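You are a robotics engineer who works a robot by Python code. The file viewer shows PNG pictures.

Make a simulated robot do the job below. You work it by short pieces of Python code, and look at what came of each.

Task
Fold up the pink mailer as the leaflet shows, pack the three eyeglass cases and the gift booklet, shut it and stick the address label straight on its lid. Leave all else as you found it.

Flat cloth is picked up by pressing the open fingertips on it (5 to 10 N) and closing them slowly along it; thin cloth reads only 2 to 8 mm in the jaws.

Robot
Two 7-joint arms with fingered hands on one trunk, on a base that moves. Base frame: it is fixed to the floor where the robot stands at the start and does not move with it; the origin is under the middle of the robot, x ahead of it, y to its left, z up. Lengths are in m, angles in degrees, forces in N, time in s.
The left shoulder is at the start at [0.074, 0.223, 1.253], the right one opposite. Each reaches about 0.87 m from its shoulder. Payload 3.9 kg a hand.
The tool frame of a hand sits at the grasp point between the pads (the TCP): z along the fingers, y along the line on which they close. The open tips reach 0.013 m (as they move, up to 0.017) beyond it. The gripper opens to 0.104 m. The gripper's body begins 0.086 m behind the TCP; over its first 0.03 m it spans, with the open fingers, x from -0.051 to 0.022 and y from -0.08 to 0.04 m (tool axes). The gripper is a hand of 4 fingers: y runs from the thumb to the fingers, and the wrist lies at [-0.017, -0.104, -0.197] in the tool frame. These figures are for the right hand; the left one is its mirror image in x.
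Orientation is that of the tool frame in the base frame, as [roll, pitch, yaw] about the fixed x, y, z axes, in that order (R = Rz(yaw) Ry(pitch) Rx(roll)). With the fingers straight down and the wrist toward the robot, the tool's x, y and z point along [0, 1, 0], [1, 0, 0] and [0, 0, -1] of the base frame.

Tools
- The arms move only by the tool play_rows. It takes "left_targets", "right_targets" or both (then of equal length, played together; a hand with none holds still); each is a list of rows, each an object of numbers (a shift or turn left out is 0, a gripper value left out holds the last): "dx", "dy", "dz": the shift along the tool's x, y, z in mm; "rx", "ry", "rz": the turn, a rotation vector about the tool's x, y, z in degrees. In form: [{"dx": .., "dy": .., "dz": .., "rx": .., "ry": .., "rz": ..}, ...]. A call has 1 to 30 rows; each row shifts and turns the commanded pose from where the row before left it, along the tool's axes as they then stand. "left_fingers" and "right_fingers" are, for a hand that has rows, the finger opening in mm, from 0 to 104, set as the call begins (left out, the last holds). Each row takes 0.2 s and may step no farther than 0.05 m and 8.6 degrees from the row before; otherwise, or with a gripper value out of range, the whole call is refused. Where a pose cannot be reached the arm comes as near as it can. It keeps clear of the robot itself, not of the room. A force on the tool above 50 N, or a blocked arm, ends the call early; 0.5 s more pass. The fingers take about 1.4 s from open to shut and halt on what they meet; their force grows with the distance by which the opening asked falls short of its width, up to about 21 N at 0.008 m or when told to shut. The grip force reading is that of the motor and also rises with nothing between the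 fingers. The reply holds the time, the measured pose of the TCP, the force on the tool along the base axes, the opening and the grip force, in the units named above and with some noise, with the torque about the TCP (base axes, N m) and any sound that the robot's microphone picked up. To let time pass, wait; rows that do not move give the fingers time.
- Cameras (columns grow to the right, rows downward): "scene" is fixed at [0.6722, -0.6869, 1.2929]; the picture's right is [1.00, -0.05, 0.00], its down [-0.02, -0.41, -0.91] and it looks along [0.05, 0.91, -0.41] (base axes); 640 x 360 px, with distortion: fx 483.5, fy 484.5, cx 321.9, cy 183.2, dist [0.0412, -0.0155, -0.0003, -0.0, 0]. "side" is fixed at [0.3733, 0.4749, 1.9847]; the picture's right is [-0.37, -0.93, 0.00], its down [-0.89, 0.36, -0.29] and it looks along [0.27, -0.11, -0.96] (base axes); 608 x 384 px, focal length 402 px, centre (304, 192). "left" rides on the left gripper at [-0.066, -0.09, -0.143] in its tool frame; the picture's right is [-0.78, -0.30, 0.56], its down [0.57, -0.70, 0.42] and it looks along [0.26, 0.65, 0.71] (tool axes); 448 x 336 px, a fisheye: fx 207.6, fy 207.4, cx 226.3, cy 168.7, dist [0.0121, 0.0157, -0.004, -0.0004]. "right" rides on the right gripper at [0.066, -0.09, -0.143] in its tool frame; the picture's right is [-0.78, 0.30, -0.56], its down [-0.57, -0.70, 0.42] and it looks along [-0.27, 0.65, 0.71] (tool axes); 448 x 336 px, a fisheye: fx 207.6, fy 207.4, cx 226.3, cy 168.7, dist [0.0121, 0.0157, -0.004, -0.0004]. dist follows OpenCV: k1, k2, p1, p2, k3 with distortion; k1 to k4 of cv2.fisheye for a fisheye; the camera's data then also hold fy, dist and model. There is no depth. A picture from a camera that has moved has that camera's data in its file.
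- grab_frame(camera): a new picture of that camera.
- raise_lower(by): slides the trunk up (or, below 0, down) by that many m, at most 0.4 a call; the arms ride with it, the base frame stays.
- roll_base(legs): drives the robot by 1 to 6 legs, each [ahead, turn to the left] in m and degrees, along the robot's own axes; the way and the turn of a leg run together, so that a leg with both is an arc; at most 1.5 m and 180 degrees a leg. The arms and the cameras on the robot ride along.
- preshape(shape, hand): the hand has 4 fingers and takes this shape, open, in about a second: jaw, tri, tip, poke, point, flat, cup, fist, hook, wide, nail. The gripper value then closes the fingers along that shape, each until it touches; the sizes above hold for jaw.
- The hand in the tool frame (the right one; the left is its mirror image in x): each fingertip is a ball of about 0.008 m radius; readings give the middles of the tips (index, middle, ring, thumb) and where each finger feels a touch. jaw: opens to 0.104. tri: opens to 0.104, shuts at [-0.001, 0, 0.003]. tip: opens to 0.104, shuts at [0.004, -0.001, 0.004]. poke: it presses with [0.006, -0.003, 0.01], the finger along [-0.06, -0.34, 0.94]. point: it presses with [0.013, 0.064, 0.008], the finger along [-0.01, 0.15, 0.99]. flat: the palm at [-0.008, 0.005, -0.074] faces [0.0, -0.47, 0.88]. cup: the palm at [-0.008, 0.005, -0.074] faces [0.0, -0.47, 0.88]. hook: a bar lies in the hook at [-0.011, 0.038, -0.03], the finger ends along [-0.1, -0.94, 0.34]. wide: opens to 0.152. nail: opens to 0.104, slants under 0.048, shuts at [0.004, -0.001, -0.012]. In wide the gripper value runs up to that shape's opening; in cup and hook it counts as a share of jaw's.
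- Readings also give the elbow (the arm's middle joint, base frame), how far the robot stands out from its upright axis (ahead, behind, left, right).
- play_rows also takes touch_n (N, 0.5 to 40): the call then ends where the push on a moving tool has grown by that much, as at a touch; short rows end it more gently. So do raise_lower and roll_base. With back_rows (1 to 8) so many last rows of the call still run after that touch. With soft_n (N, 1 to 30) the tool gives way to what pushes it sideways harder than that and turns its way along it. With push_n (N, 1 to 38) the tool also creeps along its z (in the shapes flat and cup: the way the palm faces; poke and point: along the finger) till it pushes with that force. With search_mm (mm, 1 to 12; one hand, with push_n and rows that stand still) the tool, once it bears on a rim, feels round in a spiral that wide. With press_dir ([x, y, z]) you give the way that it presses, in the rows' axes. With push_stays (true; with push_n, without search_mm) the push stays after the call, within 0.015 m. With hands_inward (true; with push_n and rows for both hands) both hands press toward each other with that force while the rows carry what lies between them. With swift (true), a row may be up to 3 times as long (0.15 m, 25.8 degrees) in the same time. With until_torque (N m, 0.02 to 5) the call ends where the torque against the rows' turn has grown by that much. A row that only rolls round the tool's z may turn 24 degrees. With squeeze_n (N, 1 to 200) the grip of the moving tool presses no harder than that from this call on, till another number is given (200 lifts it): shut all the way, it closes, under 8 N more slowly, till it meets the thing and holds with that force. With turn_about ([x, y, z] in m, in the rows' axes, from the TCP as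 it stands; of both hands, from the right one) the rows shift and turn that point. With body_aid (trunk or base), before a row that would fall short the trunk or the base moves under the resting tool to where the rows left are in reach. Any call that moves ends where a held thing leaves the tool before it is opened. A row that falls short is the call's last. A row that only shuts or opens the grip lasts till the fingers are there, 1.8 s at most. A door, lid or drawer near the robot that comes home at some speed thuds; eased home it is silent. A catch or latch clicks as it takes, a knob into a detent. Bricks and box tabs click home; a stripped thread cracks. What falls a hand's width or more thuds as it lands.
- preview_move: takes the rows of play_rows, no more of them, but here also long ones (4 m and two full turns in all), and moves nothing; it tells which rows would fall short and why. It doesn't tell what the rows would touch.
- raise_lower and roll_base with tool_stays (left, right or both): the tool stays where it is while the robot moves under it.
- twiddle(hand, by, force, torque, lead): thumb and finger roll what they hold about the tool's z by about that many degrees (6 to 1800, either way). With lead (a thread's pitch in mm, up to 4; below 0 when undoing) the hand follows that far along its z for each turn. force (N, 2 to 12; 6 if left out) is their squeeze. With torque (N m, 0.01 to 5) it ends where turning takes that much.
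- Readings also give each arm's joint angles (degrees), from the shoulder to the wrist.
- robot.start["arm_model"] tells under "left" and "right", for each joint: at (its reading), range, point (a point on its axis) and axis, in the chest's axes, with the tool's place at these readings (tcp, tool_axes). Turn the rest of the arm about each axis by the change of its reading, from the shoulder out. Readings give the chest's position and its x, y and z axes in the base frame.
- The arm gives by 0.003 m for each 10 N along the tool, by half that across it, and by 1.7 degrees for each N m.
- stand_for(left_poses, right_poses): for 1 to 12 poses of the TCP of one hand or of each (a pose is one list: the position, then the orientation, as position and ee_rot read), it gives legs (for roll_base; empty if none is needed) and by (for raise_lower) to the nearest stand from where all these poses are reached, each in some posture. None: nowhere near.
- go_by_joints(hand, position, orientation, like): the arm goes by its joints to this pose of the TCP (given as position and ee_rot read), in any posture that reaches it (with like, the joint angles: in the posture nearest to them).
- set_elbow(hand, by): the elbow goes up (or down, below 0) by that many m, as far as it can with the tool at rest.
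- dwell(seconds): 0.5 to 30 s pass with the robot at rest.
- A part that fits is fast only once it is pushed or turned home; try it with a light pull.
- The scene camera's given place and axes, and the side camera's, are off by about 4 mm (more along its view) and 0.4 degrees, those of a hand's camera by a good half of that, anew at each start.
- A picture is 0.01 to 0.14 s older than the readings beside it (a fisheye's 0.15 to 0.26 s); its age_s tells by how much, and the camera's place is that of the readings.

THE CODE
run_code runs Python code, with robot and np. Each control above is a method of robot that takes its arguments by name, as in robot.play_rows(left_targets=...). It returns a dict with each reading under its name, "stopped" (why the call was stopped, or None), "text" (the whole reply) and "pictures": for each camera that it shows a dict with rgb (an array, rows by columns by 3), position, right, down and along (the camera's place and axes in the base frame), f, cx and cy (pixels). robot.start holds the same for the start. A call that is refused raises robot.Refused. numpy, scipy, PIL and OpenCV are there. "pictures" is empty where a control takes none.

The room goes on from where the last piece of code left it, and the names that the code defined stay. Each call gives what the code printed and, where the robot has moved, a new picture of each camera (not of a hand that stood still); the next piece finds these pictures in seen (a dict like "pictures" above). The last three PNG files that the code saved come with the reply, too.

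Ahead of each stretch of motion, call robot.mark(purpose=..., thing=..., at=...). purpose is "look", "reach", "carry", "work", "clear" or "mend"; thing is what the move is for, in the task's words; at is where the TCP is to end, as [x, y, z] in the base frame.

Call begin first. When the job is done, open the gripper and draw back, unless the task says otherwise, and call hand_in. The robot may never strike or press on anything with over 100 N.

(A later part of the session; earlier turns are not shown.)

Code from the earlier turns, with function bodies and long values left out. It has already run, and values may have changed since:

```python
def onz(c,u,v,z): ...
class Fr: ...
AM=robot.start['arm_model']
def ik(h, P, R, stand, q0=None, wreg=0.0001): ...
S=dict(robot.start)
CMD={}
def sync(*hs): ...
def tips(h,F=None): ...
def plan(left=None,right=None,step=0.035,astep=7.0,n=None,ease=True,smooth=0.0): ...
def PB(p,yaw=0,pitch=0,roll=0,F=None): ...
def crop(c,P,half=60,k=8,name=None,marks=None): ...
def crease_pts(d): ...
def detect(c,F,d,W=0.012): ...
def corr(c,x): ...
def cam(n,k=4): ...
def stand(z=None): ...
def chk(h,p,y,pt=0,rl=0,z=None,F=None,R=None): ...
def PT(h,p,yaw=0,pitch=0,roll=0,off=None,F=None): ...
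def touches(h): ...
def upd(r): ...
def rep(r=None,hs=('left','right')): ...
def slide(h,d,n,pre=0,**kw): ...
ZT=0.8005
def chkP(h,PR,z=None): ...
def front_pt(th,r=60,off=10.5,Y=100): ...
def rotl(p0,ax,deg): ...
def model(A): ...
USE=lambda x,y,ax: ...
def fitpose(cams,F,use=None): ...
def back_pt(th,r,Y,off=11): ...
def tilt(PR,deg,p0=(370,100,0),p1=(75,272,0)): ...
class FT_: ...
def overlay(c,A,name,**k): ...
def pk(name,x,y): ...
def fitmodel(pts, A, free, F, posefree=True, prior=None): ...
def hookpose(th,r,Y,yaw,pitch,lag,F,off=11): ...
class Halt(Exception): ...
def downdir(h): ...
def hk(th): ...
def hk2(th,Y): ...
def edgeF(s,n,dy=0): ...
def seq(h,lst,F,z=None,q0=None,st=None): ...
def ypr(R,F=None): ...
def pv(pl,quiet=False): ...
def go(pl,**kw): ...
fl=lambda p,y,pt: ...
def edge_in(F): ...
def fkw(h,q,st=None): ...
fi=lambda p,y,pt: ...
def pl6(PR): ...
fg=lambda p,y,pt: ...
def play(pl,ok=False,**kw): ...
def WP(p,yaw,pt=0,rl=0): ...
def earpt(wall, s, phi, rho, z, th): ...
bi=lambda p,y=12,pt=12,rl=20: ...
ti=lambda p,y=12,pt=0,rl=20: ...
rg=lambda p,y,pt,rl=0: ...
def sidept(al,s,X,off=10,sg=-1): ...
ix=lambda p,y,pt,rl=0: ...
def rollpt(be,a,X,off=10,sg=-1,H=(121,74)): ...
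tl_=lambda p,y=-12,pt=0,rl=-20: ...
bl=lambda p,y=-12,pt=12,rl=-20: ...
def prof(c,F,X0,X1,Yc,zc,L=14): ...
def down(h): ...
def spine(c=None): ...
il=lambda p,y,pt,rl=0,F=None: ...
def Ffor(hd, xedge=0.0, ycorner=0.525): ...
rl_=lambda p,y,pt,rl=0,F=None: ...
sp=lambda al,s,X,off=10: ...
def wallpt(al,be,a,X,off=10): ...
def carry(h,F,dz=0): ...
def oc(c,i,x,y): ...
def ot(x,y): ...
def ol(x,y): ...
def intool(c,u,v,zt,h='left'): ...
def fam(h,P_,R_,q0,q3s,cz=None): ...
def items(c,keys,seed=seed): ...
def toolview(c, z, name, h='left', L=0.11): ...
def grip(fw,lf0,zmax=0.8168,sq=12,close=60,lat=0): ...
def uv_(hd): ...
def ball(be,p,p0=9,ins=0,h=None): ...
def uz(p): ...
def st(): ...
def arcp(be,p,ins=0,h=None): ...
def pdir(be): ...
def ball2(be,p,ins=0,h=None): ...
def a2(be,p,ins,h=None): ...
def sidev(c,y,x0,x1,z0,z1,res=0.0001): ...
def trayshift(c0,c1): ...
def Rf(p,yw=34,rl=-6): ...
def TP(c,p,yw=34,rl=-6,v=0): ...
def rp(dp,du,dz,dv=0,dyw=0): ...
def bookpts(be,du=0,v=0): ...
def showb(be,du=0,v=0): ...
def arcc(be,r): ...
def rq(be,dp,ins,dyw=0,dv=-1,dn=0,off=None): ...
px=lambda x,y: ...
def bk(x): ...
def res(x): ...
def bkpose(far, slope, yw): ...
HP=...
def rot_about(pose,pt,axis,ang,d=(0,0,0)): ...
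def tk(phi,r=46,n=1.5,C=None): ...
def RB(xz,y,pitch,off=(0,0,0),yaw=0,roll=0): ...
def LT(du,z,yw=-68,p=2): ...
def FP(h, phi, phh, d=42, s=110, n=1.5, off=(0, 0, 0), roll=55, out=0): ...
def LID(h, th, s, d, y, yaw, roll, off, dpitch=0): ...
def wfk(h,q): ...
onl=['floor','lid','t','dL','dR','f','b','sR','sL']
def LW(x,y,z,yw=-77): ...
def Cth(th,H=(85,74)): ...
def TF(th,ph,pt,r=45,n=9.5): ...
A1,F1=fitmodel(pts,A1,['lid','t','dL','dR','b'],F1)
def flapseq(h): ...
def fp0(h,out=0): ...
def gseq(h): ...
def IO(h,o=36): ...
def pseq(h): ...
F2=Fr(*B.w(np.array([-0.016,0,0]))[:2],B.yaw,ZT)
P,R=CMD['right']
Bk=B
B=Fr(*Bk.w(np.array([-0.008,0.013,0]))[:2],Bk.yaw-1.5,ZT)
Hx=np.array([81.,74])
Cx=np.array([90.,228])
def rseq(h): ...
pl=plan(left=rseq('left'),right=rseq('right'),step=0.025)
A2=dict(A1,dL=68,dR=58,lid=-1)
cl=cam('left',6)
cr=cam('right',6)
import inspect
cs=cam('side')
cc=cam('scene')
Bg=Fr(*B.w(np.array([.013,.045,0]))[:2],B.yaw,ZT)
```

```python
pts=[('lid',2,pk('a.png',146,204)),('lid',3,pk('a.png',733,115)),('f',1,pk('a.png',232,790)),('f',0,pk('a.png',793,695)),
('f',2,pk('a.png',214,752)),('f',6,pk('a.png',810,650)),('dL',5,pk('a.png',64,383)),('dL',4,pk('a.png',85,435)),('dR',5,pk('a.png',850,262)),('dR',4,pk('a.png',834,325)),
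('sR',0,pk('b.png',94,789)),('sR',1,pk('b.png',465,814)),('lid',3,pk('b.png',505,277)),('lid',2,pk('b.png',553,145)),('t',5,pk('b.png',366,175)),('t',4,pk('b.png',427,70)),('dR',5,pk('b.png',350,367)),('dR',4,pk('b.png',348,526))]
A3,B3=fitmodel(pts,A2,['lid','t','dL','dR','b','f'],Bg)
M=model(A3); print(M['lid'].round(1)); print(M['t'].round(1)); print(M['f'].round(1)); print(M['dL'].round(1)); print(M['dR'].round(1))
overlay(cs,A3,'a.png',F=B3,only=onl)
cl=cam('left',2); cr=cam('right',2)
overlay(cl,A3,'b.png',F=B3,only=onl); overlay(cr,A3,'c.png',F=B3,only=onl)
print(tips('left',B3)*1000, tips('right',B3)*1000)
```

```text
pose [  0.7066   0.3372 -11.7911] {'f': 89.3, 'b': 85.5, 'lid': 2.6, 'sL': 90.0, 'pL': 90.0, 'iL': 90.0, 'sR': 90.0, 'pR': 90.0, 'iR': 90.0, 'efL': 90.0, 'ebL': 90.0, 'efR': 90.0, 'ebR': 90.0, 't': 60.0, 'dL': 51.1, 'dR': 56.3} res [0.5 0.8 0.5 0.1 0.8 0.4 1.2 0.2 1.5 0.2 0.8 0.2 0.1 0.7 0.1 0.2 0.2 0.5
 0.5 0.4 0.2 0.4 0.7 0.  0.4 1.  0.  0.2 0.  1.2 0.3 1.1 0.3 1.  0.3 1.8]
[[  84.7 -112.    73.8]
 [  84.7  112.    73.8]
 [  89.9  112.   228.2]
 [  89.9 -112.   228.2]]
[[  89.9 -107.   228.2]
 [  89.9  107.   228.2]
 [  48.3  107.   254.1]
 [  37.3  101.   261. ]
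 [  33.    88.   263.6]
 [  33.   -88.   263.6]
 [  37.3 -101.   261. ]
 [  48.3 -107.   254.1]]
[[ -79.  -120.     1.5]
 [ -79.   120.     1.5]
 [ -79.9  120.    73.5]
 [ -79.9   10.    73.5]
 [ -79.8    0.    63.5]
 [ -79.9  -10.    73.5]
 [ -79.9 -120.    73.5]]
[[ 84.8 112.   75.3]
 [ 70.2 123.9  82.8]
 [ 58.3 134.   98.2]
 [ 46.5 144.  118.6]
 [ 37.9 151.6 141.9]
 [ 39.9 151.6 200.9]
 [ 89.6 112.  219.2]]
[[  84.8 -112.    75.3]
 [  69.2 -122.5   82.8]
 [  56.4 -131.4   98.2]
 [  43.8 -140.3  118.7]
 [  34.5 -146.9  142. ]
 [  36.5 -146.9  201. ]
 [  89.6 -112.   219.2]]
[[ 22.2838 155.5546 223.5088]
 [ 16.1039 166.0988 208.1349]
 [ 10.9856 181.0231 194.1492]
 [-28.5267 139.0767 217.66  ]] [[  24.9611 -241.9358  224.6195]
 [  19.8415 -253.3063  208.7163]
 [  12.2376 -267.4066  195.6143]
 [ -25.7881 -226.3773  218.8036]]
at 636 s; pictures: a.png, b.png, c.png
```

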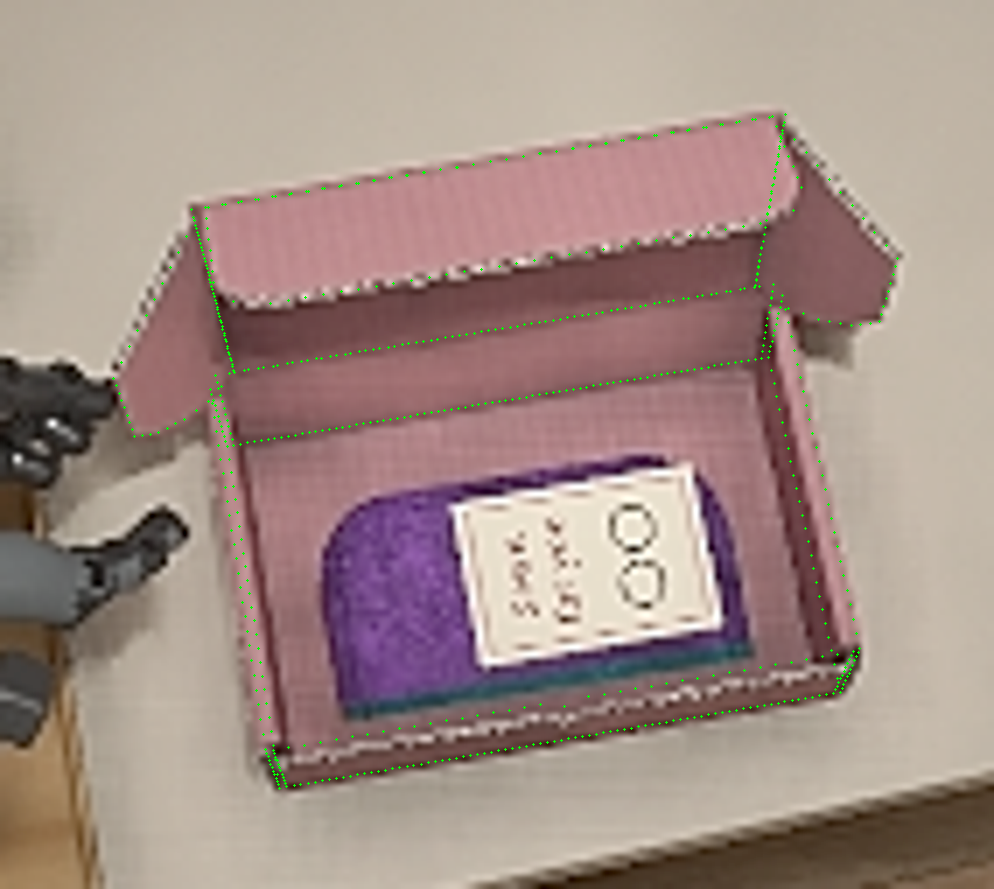

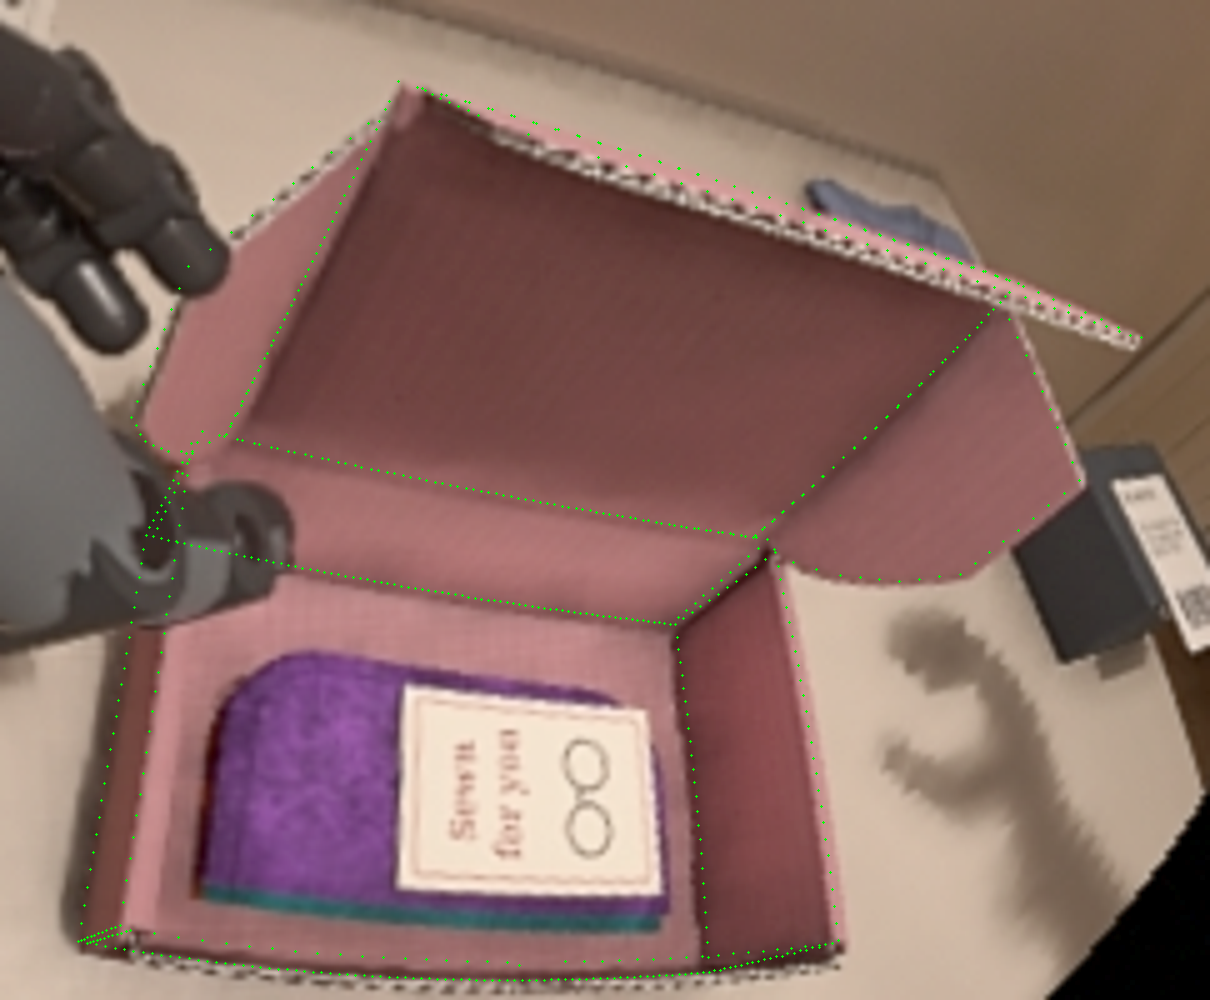

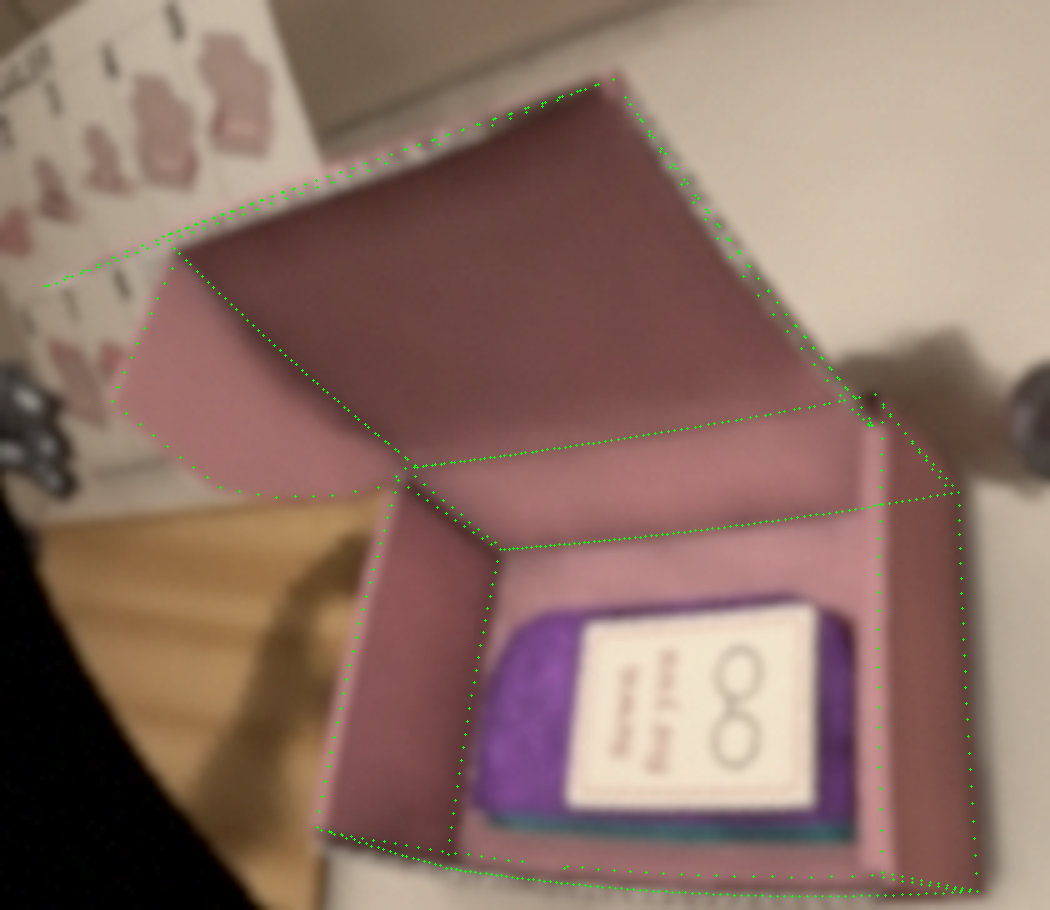

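```python
B=B3; M=model(A3); Hx=M['lid'][0][[0,2]]; Cx=M['lid'][2][[0,2]]
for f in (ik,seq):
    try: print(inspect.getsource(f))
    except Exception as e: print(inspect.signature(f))
print(np.array(HP).shape); print((np.array(HP)*1000).round(0))
print(S['left_joints'] if 'left_joints' in S else [k for k in S.keys()])
```

```text
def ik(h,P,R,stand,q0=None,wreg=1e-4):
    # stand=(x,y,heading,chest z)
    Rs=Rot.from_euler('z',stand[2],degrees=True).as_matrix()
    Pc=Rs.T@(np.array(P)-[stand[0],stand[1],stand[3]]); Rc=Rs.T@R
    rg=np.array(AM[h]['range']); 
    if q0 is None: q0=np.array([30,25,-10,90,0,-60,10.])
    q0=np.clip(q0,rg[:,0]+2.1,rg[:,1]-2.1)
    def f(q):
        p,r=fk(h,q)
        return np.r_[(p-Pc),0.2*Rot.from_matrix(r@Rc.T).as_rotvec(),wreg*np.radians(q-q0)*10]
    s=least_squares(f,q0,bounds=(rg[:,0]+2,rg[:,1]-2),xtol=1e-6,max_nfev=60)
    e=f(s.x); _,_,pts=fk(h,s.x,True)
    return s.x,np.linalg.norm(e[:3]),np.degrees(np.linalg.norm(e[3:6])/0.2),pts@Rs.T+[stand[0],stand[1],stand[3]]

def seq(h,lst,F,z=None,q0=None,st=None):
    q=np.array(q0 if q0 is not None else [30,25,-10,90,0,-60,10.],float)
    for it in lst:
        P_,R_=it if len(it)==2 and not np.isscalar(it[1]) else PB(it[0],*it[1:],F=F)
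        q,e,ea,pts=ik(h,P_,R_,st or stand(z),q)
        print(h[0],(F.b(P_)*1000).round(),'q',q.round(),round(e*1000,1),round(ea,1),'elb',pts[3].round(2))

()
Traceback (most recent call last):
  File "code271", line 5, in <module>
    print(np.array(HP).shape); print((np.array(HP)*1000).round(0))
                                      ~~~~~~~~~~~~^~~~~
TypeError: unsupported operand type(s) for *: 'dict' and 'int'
at 636 s; pictures: none, as the robot has not moved
```

```python
TH42=(0,-0.029,0.003)
def hp(h,pose,F=None):
    F=F or B; P,R=pose; m=np.array([1 if h=='left' else -1,1,1])
    return {k:(F.b(P+R@(np.array(v)*m))*1000).round() for k,v in HP.items()}
for h in ('left','right'):
    lst=[LID(h,-2,115,38,178,20,30,TH42),LID(h,-2,115,38,111,20,30,TH42),LID(h,20,112,42,111,20,30,TH42),LID(h,40,109,42,111,20,30,TH42),LID(h,55,106,42,111,20,30,TH42)]
    seq(h,lst,B,q0=S[h+'_joint angles'])
    for p in (lst[1],lst[3],lst[4]): print({k:tuple(v) for k,v in hp(h,p).items() if k in('wrist','cam','thumbbase','thumbbase2','thumbIP','thumbMP','knuck')})
print(AM['left']['range'])
# teal edge
for nm,c,xy in (('b.png',cl,[(205,892),(660,932)]),('c.png',cr,[(480,826),(855,843)]),('a.png',cs,[(345,720),(752,658)])):
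    for x,y in xy:
        c_,u,v=pk(nm,x,y); print(nm,(B.b(onz(c_,u,v,ZT+0.014))*1000).round())
```

```text
l [ 79. 169. 192.] q [ 70.  44. -41.  55.  94. -67.   8.] 0.0 0.0 elb [0.46 0.74 1.11]
l [ 79. 102. 192.] q [ 71.  40. -44.  58.  90. -63.  16.] 0.0 0.0 elb [0.46 0.72 1.11]
l [ 32. 102. 177.] q [ 48.  51. -37.  95.  68. -43.  27.] 0.0 0.0 elb [0.41 0.82 1.04]
l [  2. 102. 150.] q [ 27.  46. -30. 106.  41. -28.  25.] 0.0 0.0 elb [0.35 0.83 0.96]
l [-12. 102. 124.] q [ 16.  38. -27. 106.  29. -13.  15.] 0.0 0.0 elb [0.3  0.82 0.92]
{'wrist': (np.float64(25.0), np.float64(244.0), np.float64(356.0)), 'cam': (np.float64(4.0), np.float64(147.0), np.float64(351.0)), 'thumbbase': (np.float64(21.0), np.float64(170.0), np.float64(268.0)), 'thumbbase2': (np.float64(27.0), np.float64(184.0), np.float64(294.0)), 'thumbIP': (np.float64(40.0), np.float64(126.0), np.float64(202.0)), 'thumbMP': (np.float64(33.0), np.float64(143.0), np.float64(232.0)), 'knuck': (np.float64(133.0), np.float64(115.0), np.float64(242.0))}
{'wrist': (np.float64(-147.0), np.float64(244.0), np.float64(236.0)), 'cam': (np.float64(-160.0), np.float64(147.0), np.float64(219.0)), 'thumbbase': (np.float64(-92.0), np.float64(170.0), np.float64(168.0)), 'thumbbase2': (np.float64(-105.0), np.float64(184.0), np.float64(191.0)), 'thumbIP': (np.float64(-34.0), np.float64(126.0), np.float64(132.0)), 'thumbMP': (np.float64(-59.0), np.float64(143.0), np.float64(150.0)), 'knuck': (np.float64(9.0), np.float64(115.0), np.float64(224.0))}
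{'wrist': (np.float64(-179.0), np.float64(244.0), np.float64(169.0)), 'cam': (np.float64(-187.0), np.float64(147.0), np.float64(149.0)), 'thumbbase': (np.float64(-108.0), np.float64(170.0), np.float64(118.0)), 'thumbbase2': (np.float64(-126.0), np.float64(184.0), np.float64(137.0)), 'thumbIP': (np.float64(-42.0), np.float64(126.0), np.float64(97.0)), 'thumbMP': (np.float64(-71.0), np.float64(143.0), np.float64(108.0)), 'knuck': (np.float64(-25.0), np.float64(115.0), np.float64(197.0))}
r [  79. -169.  192.] q [ 71.  29. -18.  41.  73. -77.  -0.] 0.0 0.0 elb [0.33 0.13 1.1 ]
r [  79. -102.  192.] q [ 70.  24. -20.  47.  69. -74.   7.] 0.0 0.0 elb [0.34 0.15 1.09]
r [  32. -102.  177.] q [ 42.  28. -15.  89.  56. -62.  11.] 0.0 0.0 elb [0.26 0.11 0.97]
r [   2. -102.  150.] q [ 25.  26. -15. 103.  48. -43.  -0.] 0.0 0.0 elb [0.18 0.11 0.91]
r [ -12. -102.  124.] q [ 16.  28. -19. 106.  52. -23. -15.] 0.0 0.0 elb [0.14 0.11 0.9 ]
{'wrist': (np.float64(25.0), np.float64(-244.0), np.float64(356.0)), 'cam': (np.float64(4.0), np.float64(-147.0), np.float64(351.0)), 'thumbbase': (np.float64(21.0), np.float64(-170.0), np.float64(268.0)), 'thumbbase2': (np.float64(27.0), np.float64(-184.0), np.float64(294.0)), 'thumbIP': (np.float64(40.0), np.float64(-126.0), np.float64(202.0)), 'thumbMP': (np.float64(33.0), np.float64(-143.0), np.float64(232.0)), 'knuck': (np.float64(133.0), np.float64(-115.0), np.float64(242.0))}
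{'wrist': (np.float64(-147.0), np.float64(-244.0), np.float64(236.0)), 'cam': (np.float64(-160.0), np.float64(-147.0), np.float64(219.0)), 'thumbbase': (np.float64(-92.0), np.float64(-170.0), np.float64(168.0)), 'thumbbase2': (np.float64(-105.0), np.float64(-184.0), np.float64(191.0)), 'thumbIP': (np.float64(-34.0), np.float64(-126.0), np.float64(132.0)), 'thumbMP': (np.float64(-59.0), np.float64(-143.0), np.float64(150.0)), 'knuck': (np.float64(9.0), np.float64(-115.0), np.float64(224.0))}
{'wrist': (np.float64(-179.0), np.float64(-244.0), np.float64(169.0)), 'cam': (np.float64(-187.0), np.float64(-147.0), np.float64(149.0)), 'thumbbase': (np.float64(-108.0), np.float64(-170.0), np.float64(118.0)), 'thumbbase2': (np.float64(-126.0), np.float64(-184.0), np.float64(137.0)), 'thumbIP': (np.float64(-42.0), np.float64(-126.0), np.float64(97.0)), 'thumbMP': (np.float64(-71.0), np.float64(-143.0), np.float64(108.0)), 'knuck': (np.float64(-25.0), np.float64(-115.0), np.float64(197.0))}
[[-66.0, 170.0], [-23.0, 147.0], [-147.0, 147.0], [2.0, 144.0], [-164.0, 164.0], [-115.0, 115.0], [-172.0, 172.0]]
b.png [-57.  87.  14.]
b.png [-63. -90.  14.]
c.png [-60.  93.  14.]
c.png [-61. -84.  14.]
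a.png [-57.  90.  14.]
a.png [-60. -87.  14.]
at 636 s; pictures: none, as the robot has not moved
```

```python
robot.mark(purpose='reach',thing='dust flaps of the mailer lid',at=list(LID('left',-2,115,38,166,20,30,TH42)[0]))
sync('left','right')
wl=[PB((8,184,220),16,0,-46),PB((45,188,208),-2,0,-38),LID('left',-2,115,38,168,20,30,TH42)]
wr=[LID('right',-2,115,38,166,20,30,TH42)]
pl=plan(left=wl,right=wr,smooth=0.5)
for p in pl['left']:
    P,R=p; print([(B.b(P+R@np.array(o))*1000).round() for o in (IO('left',42),(0.033,0.029,0),TH42)])
print(pv(pl))
```

```text
[array([ 30., 164., 224.]), array([ 18., 193., 195.]), array([-27., 149., 218.])]
[array([ 38., 179., 224.]), array([ 29., 210., 196.]), array([-19., 170., 217.])]
[array([ 49., 181., 221.]), array([ 43., 214., 194.]), array([-10., 178., 214.])]
[array([ 60., 179., 217.]), array([ 57., 214., 191.]), array([  1., 182., 210.])]
[array([ 70., 177., 212.]), array([ 71., 213., 188.]), array([ 13., 185., 207.])]
[array([ 80., 168., 207.]), array([ 84., 205., 185.]), array([ 23., 183., 202.])]
[array([ 89., 157., 201.]), array([ 97., 194., 180.]), array([ 34., 177., 197.])]
[array([ 98., 145., 195.]), array([109., 182., 176.]), array([ 45., 171., 192.])]
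[array([102., 140., 192.]), array([115., 176., 174.]), array([ 51., 168., 190.])]
9 rows; every row is in reach
True
at 636 s; pictures: scene, side
```

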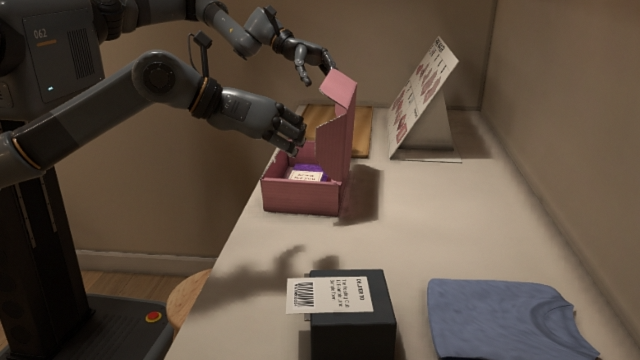

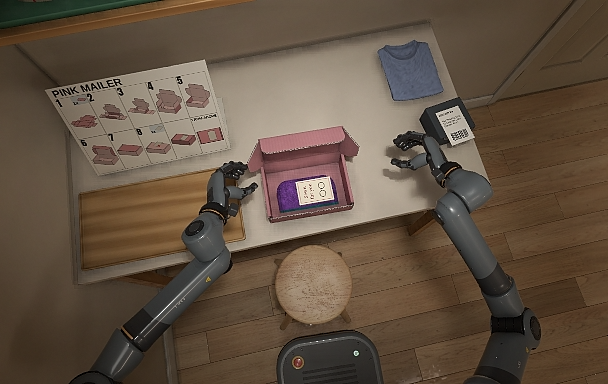

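```python
r=go(pl,lf=42,rf=42,hold=2)
print(tips('left',B)*1000, tips('right',B)*1000)
```

```text
t 638.1 stopped: None
  | left_mean force: [-0.3, -0.06, 0.17]
  | right_mean force: [0.17, 0.19, 0.02]
  | left joints allow a turn about the tool's z of: [20.0, -70.0]
  | right joints allow a turn about the tool's z of: [60.0, -10.0]
left B pos [ 79.  160.1 191.6] err [ 0.4  0.7 -0.1] F(B) [ 0.7  0.2 -0.4] w 0.0405 gf 0.0 q [81, 50, -68, 54, 117, -57, 5] elb [0.46 0.75 1.16]
    tips [[103.2, 140.9, 192.6], [107.8, 156.7, 181.4], [114.5, 176.5, 174.5], [49.7, 169.2, 189.7]]
right B pos [  76.4 -158.2  193.9] err [-2.2 -0.7  2.2] F(B) [-0.1 -0.  -0.3] w 0.0411 gf 0.0 q [72, 32, -28, 45, 81, -74, 3] elb [0.33 0.11 1.1 ]
    tips [[100.2, -138.8, 193.5], [105.6, -156.1, 184.3], [112.8, -174.1, 176.9], [48.9, -167.8, 193.7]]
[[103.2441 140.9323 192.5909]
 [107.8085 156.6812 181.3877]
 [114.531  176.5145 174.5446]
 [ 49.6933 169.2203 189.6713]] [[ 100.2108 -138.8031  193.4797]
 [ 105.6388 -156.1235  184.2835]
 [ 112.7692 -174.1056  176.8773]
 [  48.9158 -167.7944  193.6797]]
at 638 s; pictures: scene, right, left, side
```

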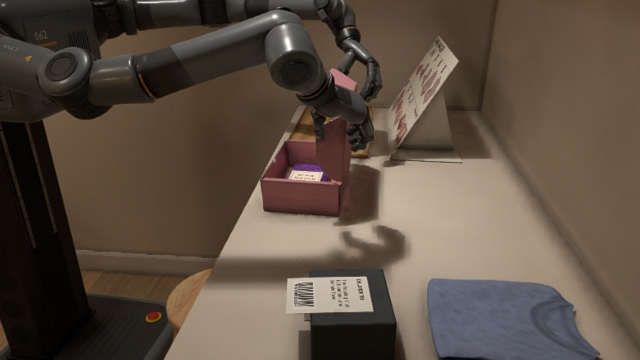

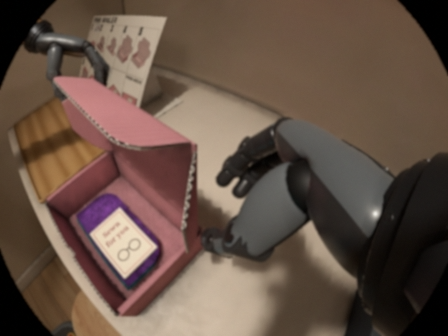

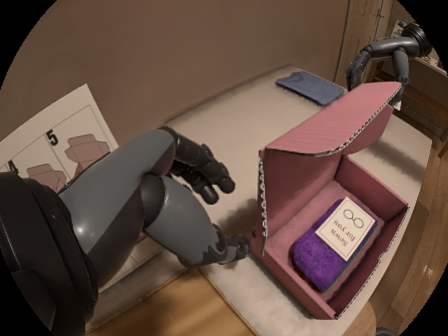

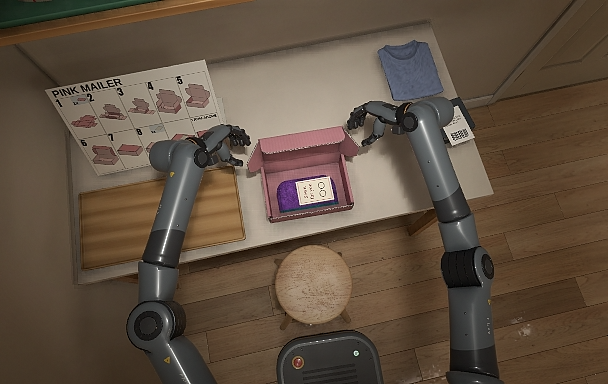

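```python
robot.mark(purpose='work',thing='dust flaps of the mailer lid',at=list(LID('left',-2,115,38,111,20,30,TH42)[0]))
pl=plan(left=[LID('left',-2,115,38,111,20,30,TH42)],right=[LID('right',-2,115,36.5,111,20,30,TH42)],step=0.007)
r=go(pl,hold=2)
cs=cam('side',2); cl=cam('left',2); cr=cam('right',2)
A4=dict(A3,dL=100,dR=100)
overlay(cs,A4,'a.png',only=onl); overlay(cl,A4,'b.png',only=onl); overlay(cr,A4,'c.png',only=onl)
```

```text
t 641.0 stopped: None
  | left_mean force: [0.51, 1.39, -0.35]
  | left_touch: [-, -, -, [-0.0048, -0.0243, 0.0058]]
  | right_mean force: [-0.3, -1.65, -0.73]
  | right_touch: [-, -, -, [0.0051, -0.025, 0.0052]]
  | left joints allow a turn about the tool's z of: [20.0, -70.0]
  | right joints allow a turn about the tool's z of: [60.0, -10.0]
left B pos [ 80.5 102.9 193.4] err [1.9 0.4 1.7] F(B) [-0.7  1.2  0. ] w 0.0409 gf 0.0 q [84, 46, -71, 56, 116, -53, 12] elb [0.46 0.73 1.17]
    tips [[104.7, 83.7, 194.4], [109.2, 99.5, 183.2], [116.0, 119.3, 176.3], [53.0, 111.7, 190.9]]
right B pos [  79.5 -105.7  195.3] err [-0.6 -3.2  3.7] F(B) [ 0.5 -2.3 -0.5] w 0.0408 gf 0.0 q [72, 28, -29, 47, 78, -71, 8] elb [0.34 0.13 1.1 ]
    tips [[103.2, -86.2, 194.9], [108.7, -103.5, 185.7], [115.9, -121.5, 178.3], [51.3, -115.4, 193.3]]
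    touch(B) left [None, None, None, [55.1, 104.6, 191.6]]
    touch(B) right [None, None, None, [53.5, -107.8, 194.4]]
at 641 s; pictures: scene, right, left, side, a.png, b.png, c.png
```

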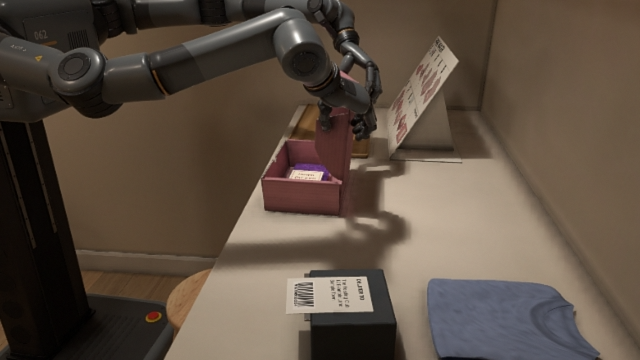

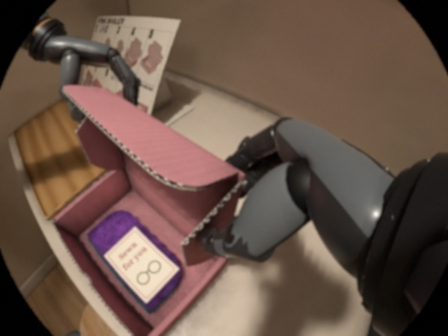

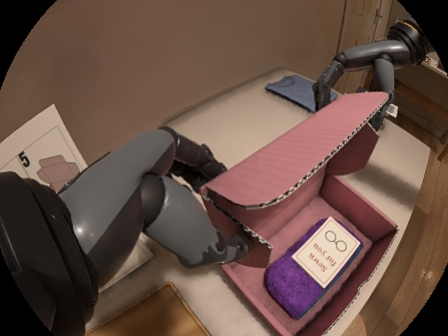

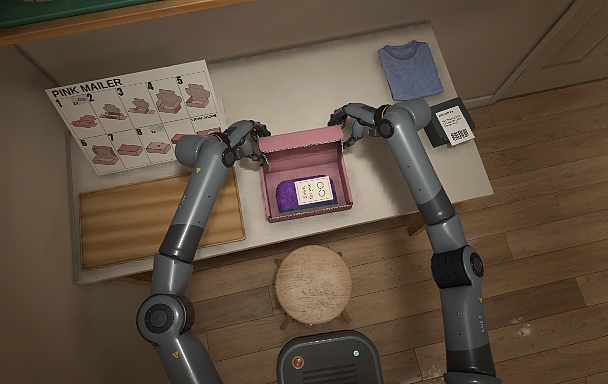

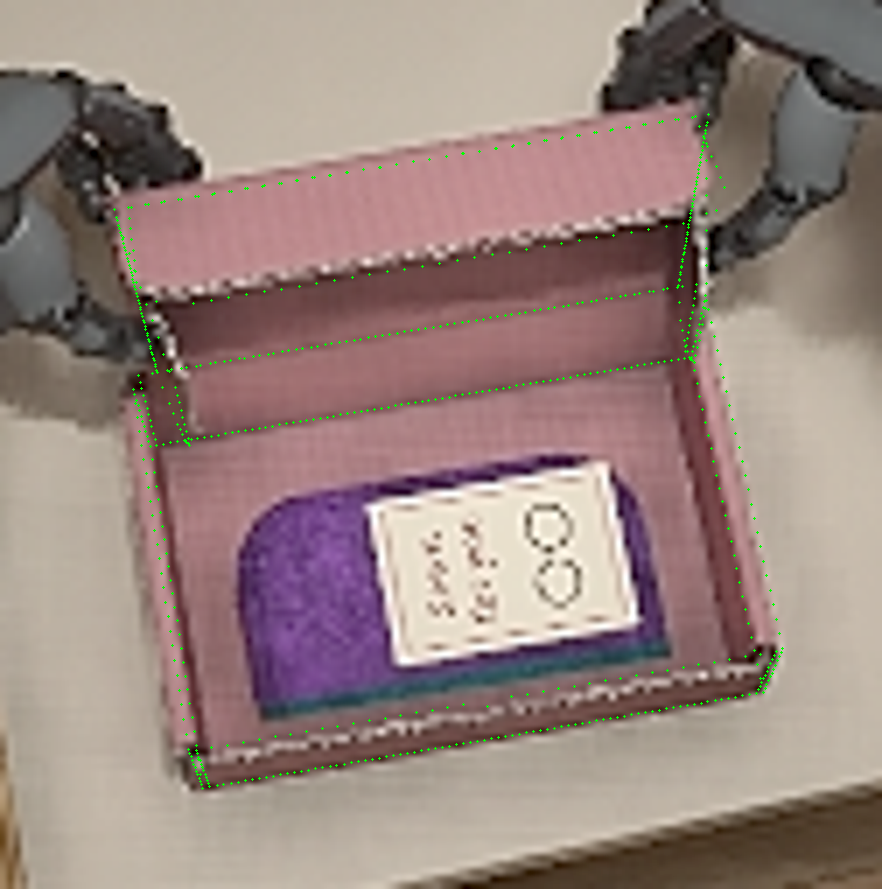

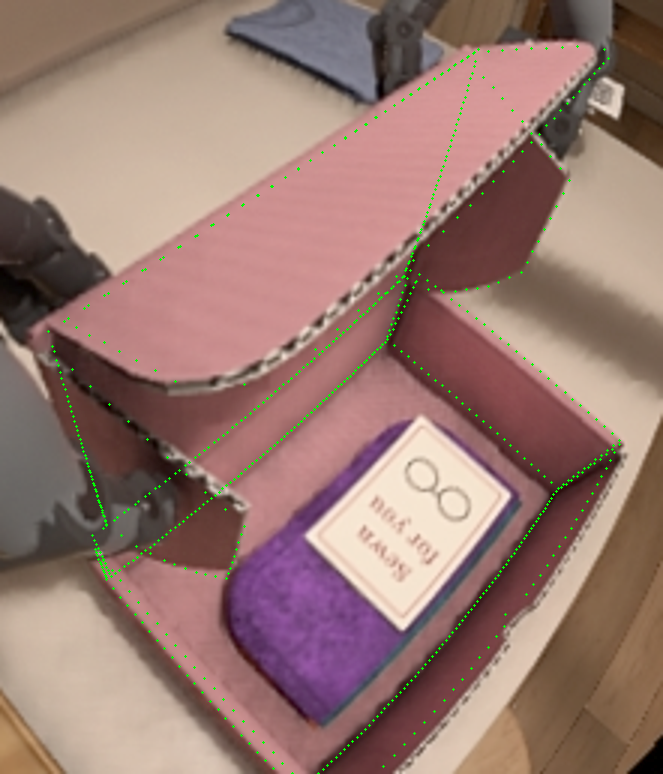

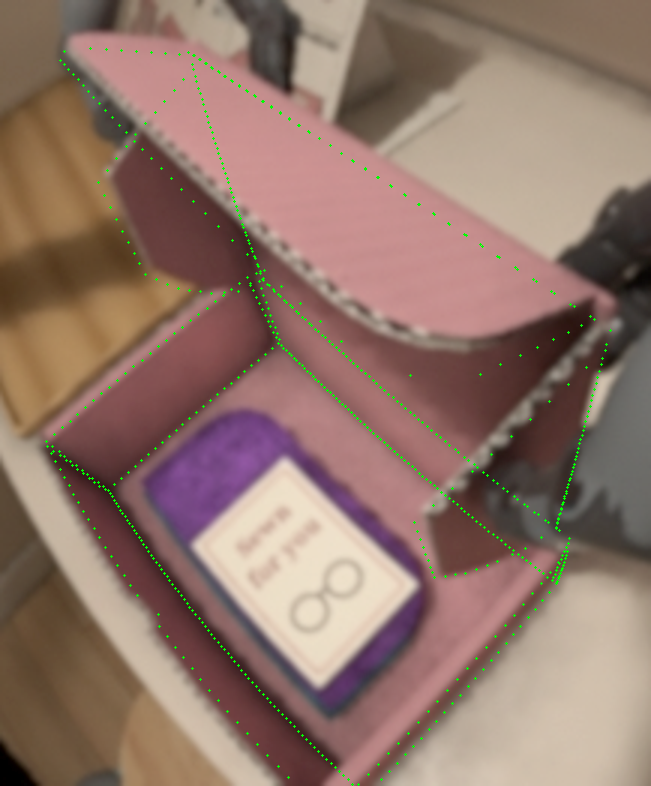

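```python
robot.mark(purpose='work',thing='mailer lid',at=list(LID('left',28,108,42,111,20,30,TH42)[0]))
def lidpath(h,a,b,n=6,y=111):
    return [LID(h,*(np.array(a)+(np.array(b)-np.array(a))*t),y,20,30,TH42) for t in np.linspace(0,1,n+1)[1:]]
pl=plan(left=lidpath('left',(-2,115,38),(28,107,41),y=112),right=lidpath('right',(-2,115,38),(28,106,41),y=110),step=0.01,astep=3.5)
r=go(pl,hold=2)
cs=cam('side',2); cl=cam('left',2); cr=cam('right',2)
A4=dict(A3,dL=100,dR=100,lid=32.5)
overlay(cs,A4,'a.png',only=onl); overlay(cl,A4,'b.png',only=onl); overlay(cr,A4,'c.png',only=onl)
```

```text
t 643.9 stopped: None
  | left_mean force: [0.16, 1.04, 1.43]
  | left_touch: [[-0.0121, 0.0231, 0.0039], -, -, [-0.0046, -0.026, 0.0059]]
  | right_mean force: [0.0, -1.23, 1.97]
  | right_touch: [[0.0119, 0.0227, 0.0054], -, -, [0.0046, -0.0257, 0.0074]]
  | left joints allow a turn about the tool's z of: [10.0, -180.0]
  | right joints allow a turn about the tool's z of: [170.0, -90.0]
left B pos [ 21.9 103.4 165.7] err [ 0.4 -0.1  1.4] F(B) [0.5 0.3 0.3] w 0.0425 gf 0.0 q [65, 68, -75, 101, 48, -12, 60] elb [0.41 0.85 1.13]
    tips [[42.3, 84.6, 179.6], [52.0, 100.0, 171.1], [61.2, 119.8, 168.5], [-2.8, 112.3, 149.9]]
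right B pos [  19.9 -103.   166.6] err [-2.2 -1.5  3.2] F(B) [-0.4 -2.   1.9] w 0.0413 gf 0.1 q [39, 40, -27, 97, 58, -45, 17] elb [0.22 0.06 0.98]
    tips [[40.7, -83.7, 178.2], [49.9, -101.1, 173.0], [59.8, -119.1, 170.1], [-4.0, -113.3, 150.2]]
    touch(B) left [[36.1, 83.8, 176.3], None, None, [-0.4, 105.7, 150.6]]
    touch(B) right [[34.3, -83.1, 175.6], None, None, [-1.9, -104.5, 150.5]]
at 644 s; pictures: scene, right, left, side, a.png, b.png, c.png
```

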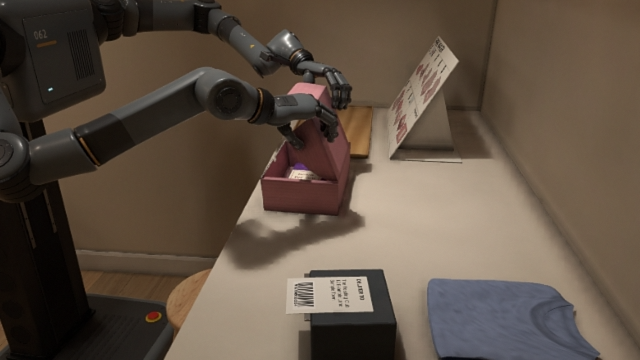

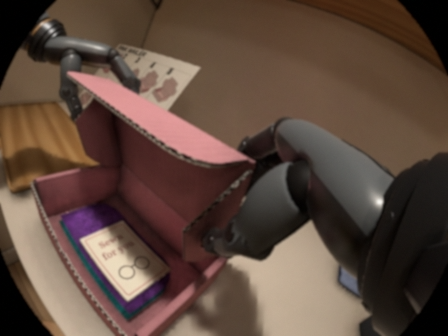

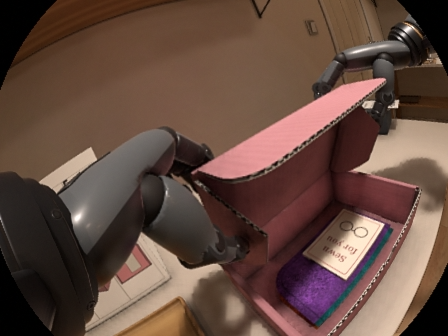

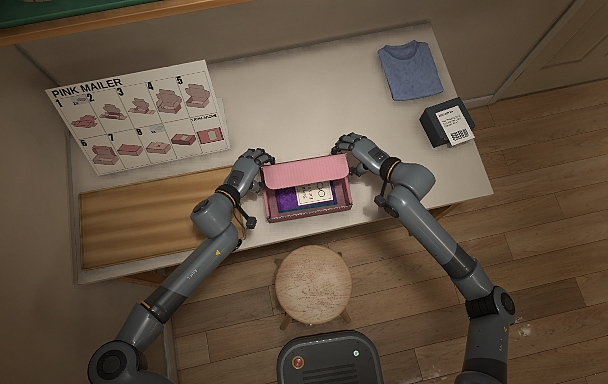

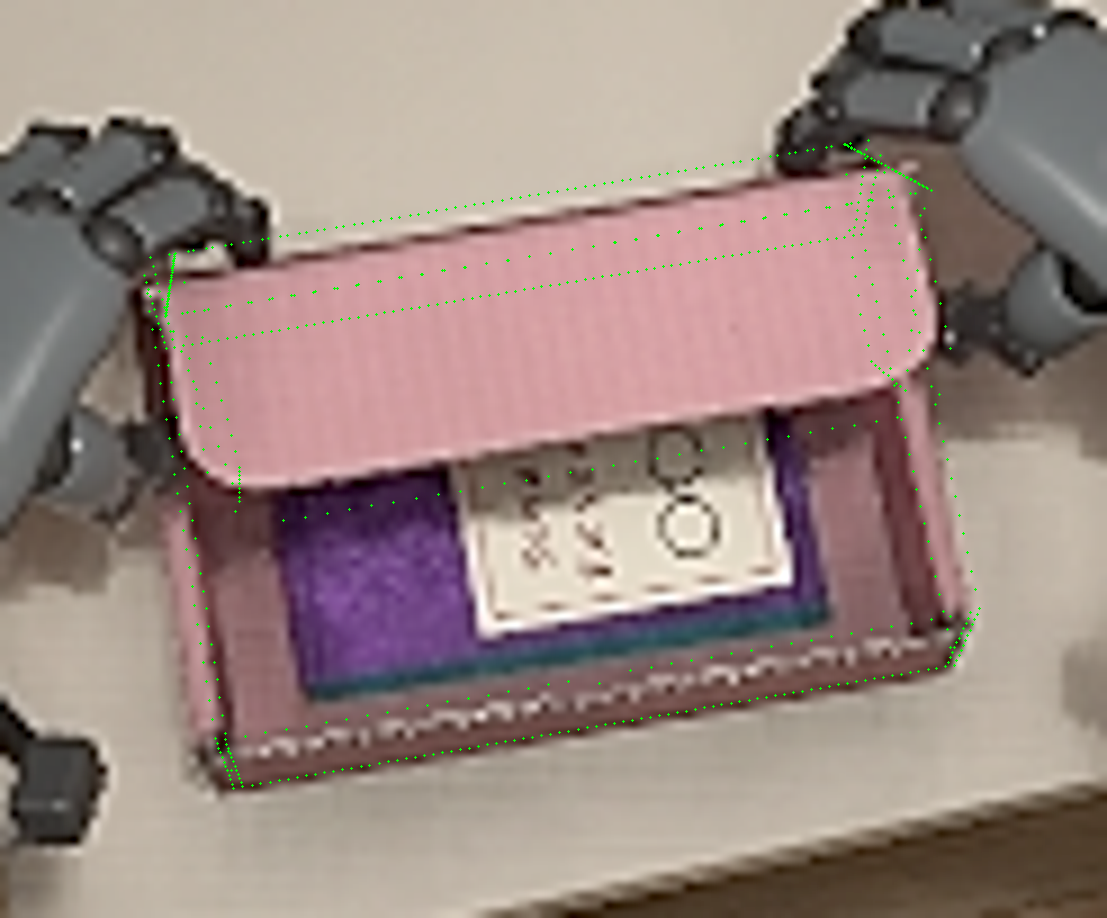

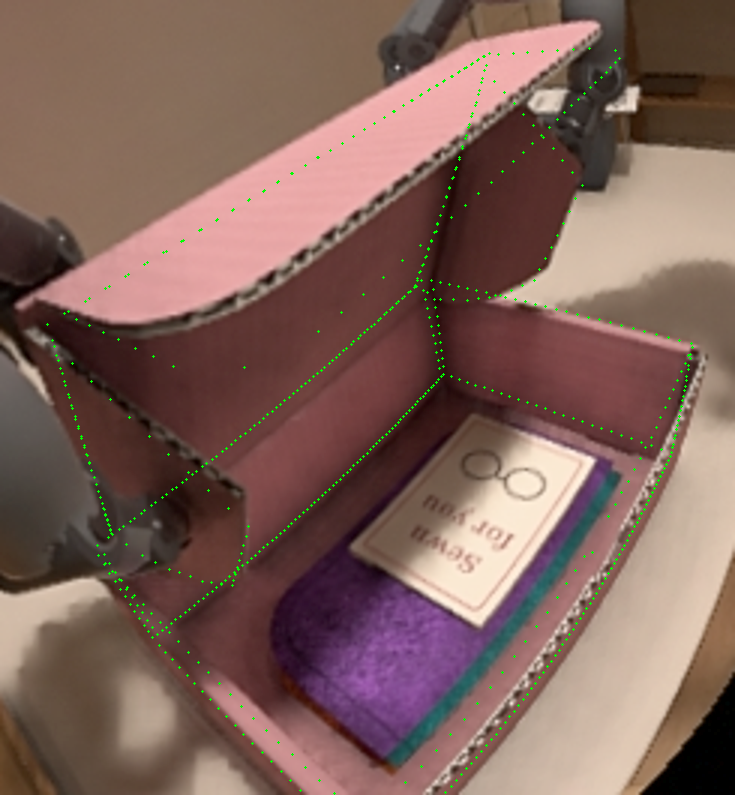

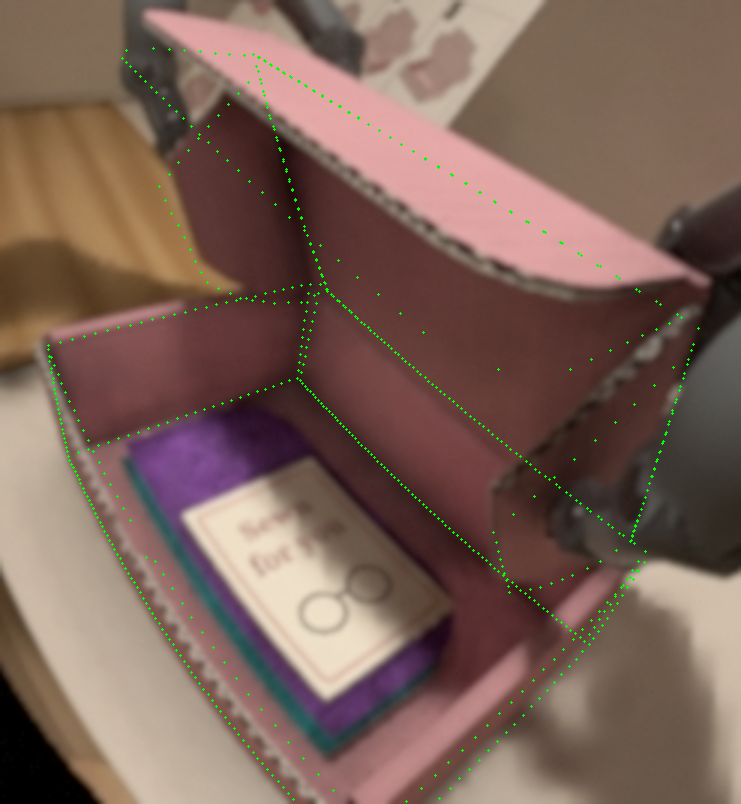

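```python
robot.mark(purpose='work',thing='mailer lid',at=list(LID('left',52,104,41,113,20,30,TH42)[0]))
pl=plan(left=lidpath('left',(28,107,41),(52,104,41),y=113),right=lidpath('right',(28,106,41),(52,103,41),y=110),step=0.01,astep=3.5)
r=go(pl,hold=2)
cs=cam('side',3); cc=cam('scene',3); cl=cam('left',2); cr=cam('right',2)
B=Fr(*B3.w(np.array([0,0.0035,0]))[:2],B3.yaw,ZT)
A4=dict(A3,dL=102,dR=100,lid=54.5,t=57)
overlay(cc,A4,'a.png',only=onl); overlay(cl,A4,'b.png',only=onl); overlay(cr,A4,'c.png',only=onl)
```

```text
t 646.4 stopped: None
  | left_mean force: [0.1, 0.82, 0.6]
  | left_touch: [[-0.0117, 0.0216, 0.0056], -, -, [-0.0061, -0.0253, 0.0058]]
  | right_mean force: [-0.55, -1.38, 2.04]
  | right_touch: [[0.011, 0.0218, 0.0052], -, -, [0.0059, -0.0276, 0.0067]]
  | left joints allow a turn about the tool's z of: [300.0, -110.0]
  | right joints allow a turn about the tool's z of: [40.0, -10.0]
left B pos [ -5.3 104.8 128.8] err [ 2.1  0.3 -0.2] F(B) [-0.1  0.8 -0.2] w 0.0423 gf 0.1 q [23, 48, -38, 101, 1, -6, 56] elb [0.33 0.85 0.96]
    tips [[7.5, 86.1, 147.5], [19.9, 101.4, 146.0], [29.4, 121.2, 147.4], [-21.4, 113.8, 104.3]]
right B pos [  -9.  -103.2  130. ] err [-2.4 -1.7  1.6] F(B) [ 0.6 -1.5  1.7] w 0.0423 gf 0.1 q [21, 38, -27, 105, 43, -18, 6] elb [0.15 0.07 0.93]
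    tips [[4.9, -84.2, 148.6], [15.9, -101.2, 148.0], [26.0, -119.3, 149.4], [-24.3, -111.7, 106.5]]
    touch(B) left [[3.6, 85.3, 141.9], None, None, [-20.1, 105.8, 106.6]]
    touch(B) right [[0.4, -84.4, 143.4], None, None, [-24.6, -104.7, 105.6]]
at 646 s; pictures: scene, right, left, side, a.png, b.png, c.png
```

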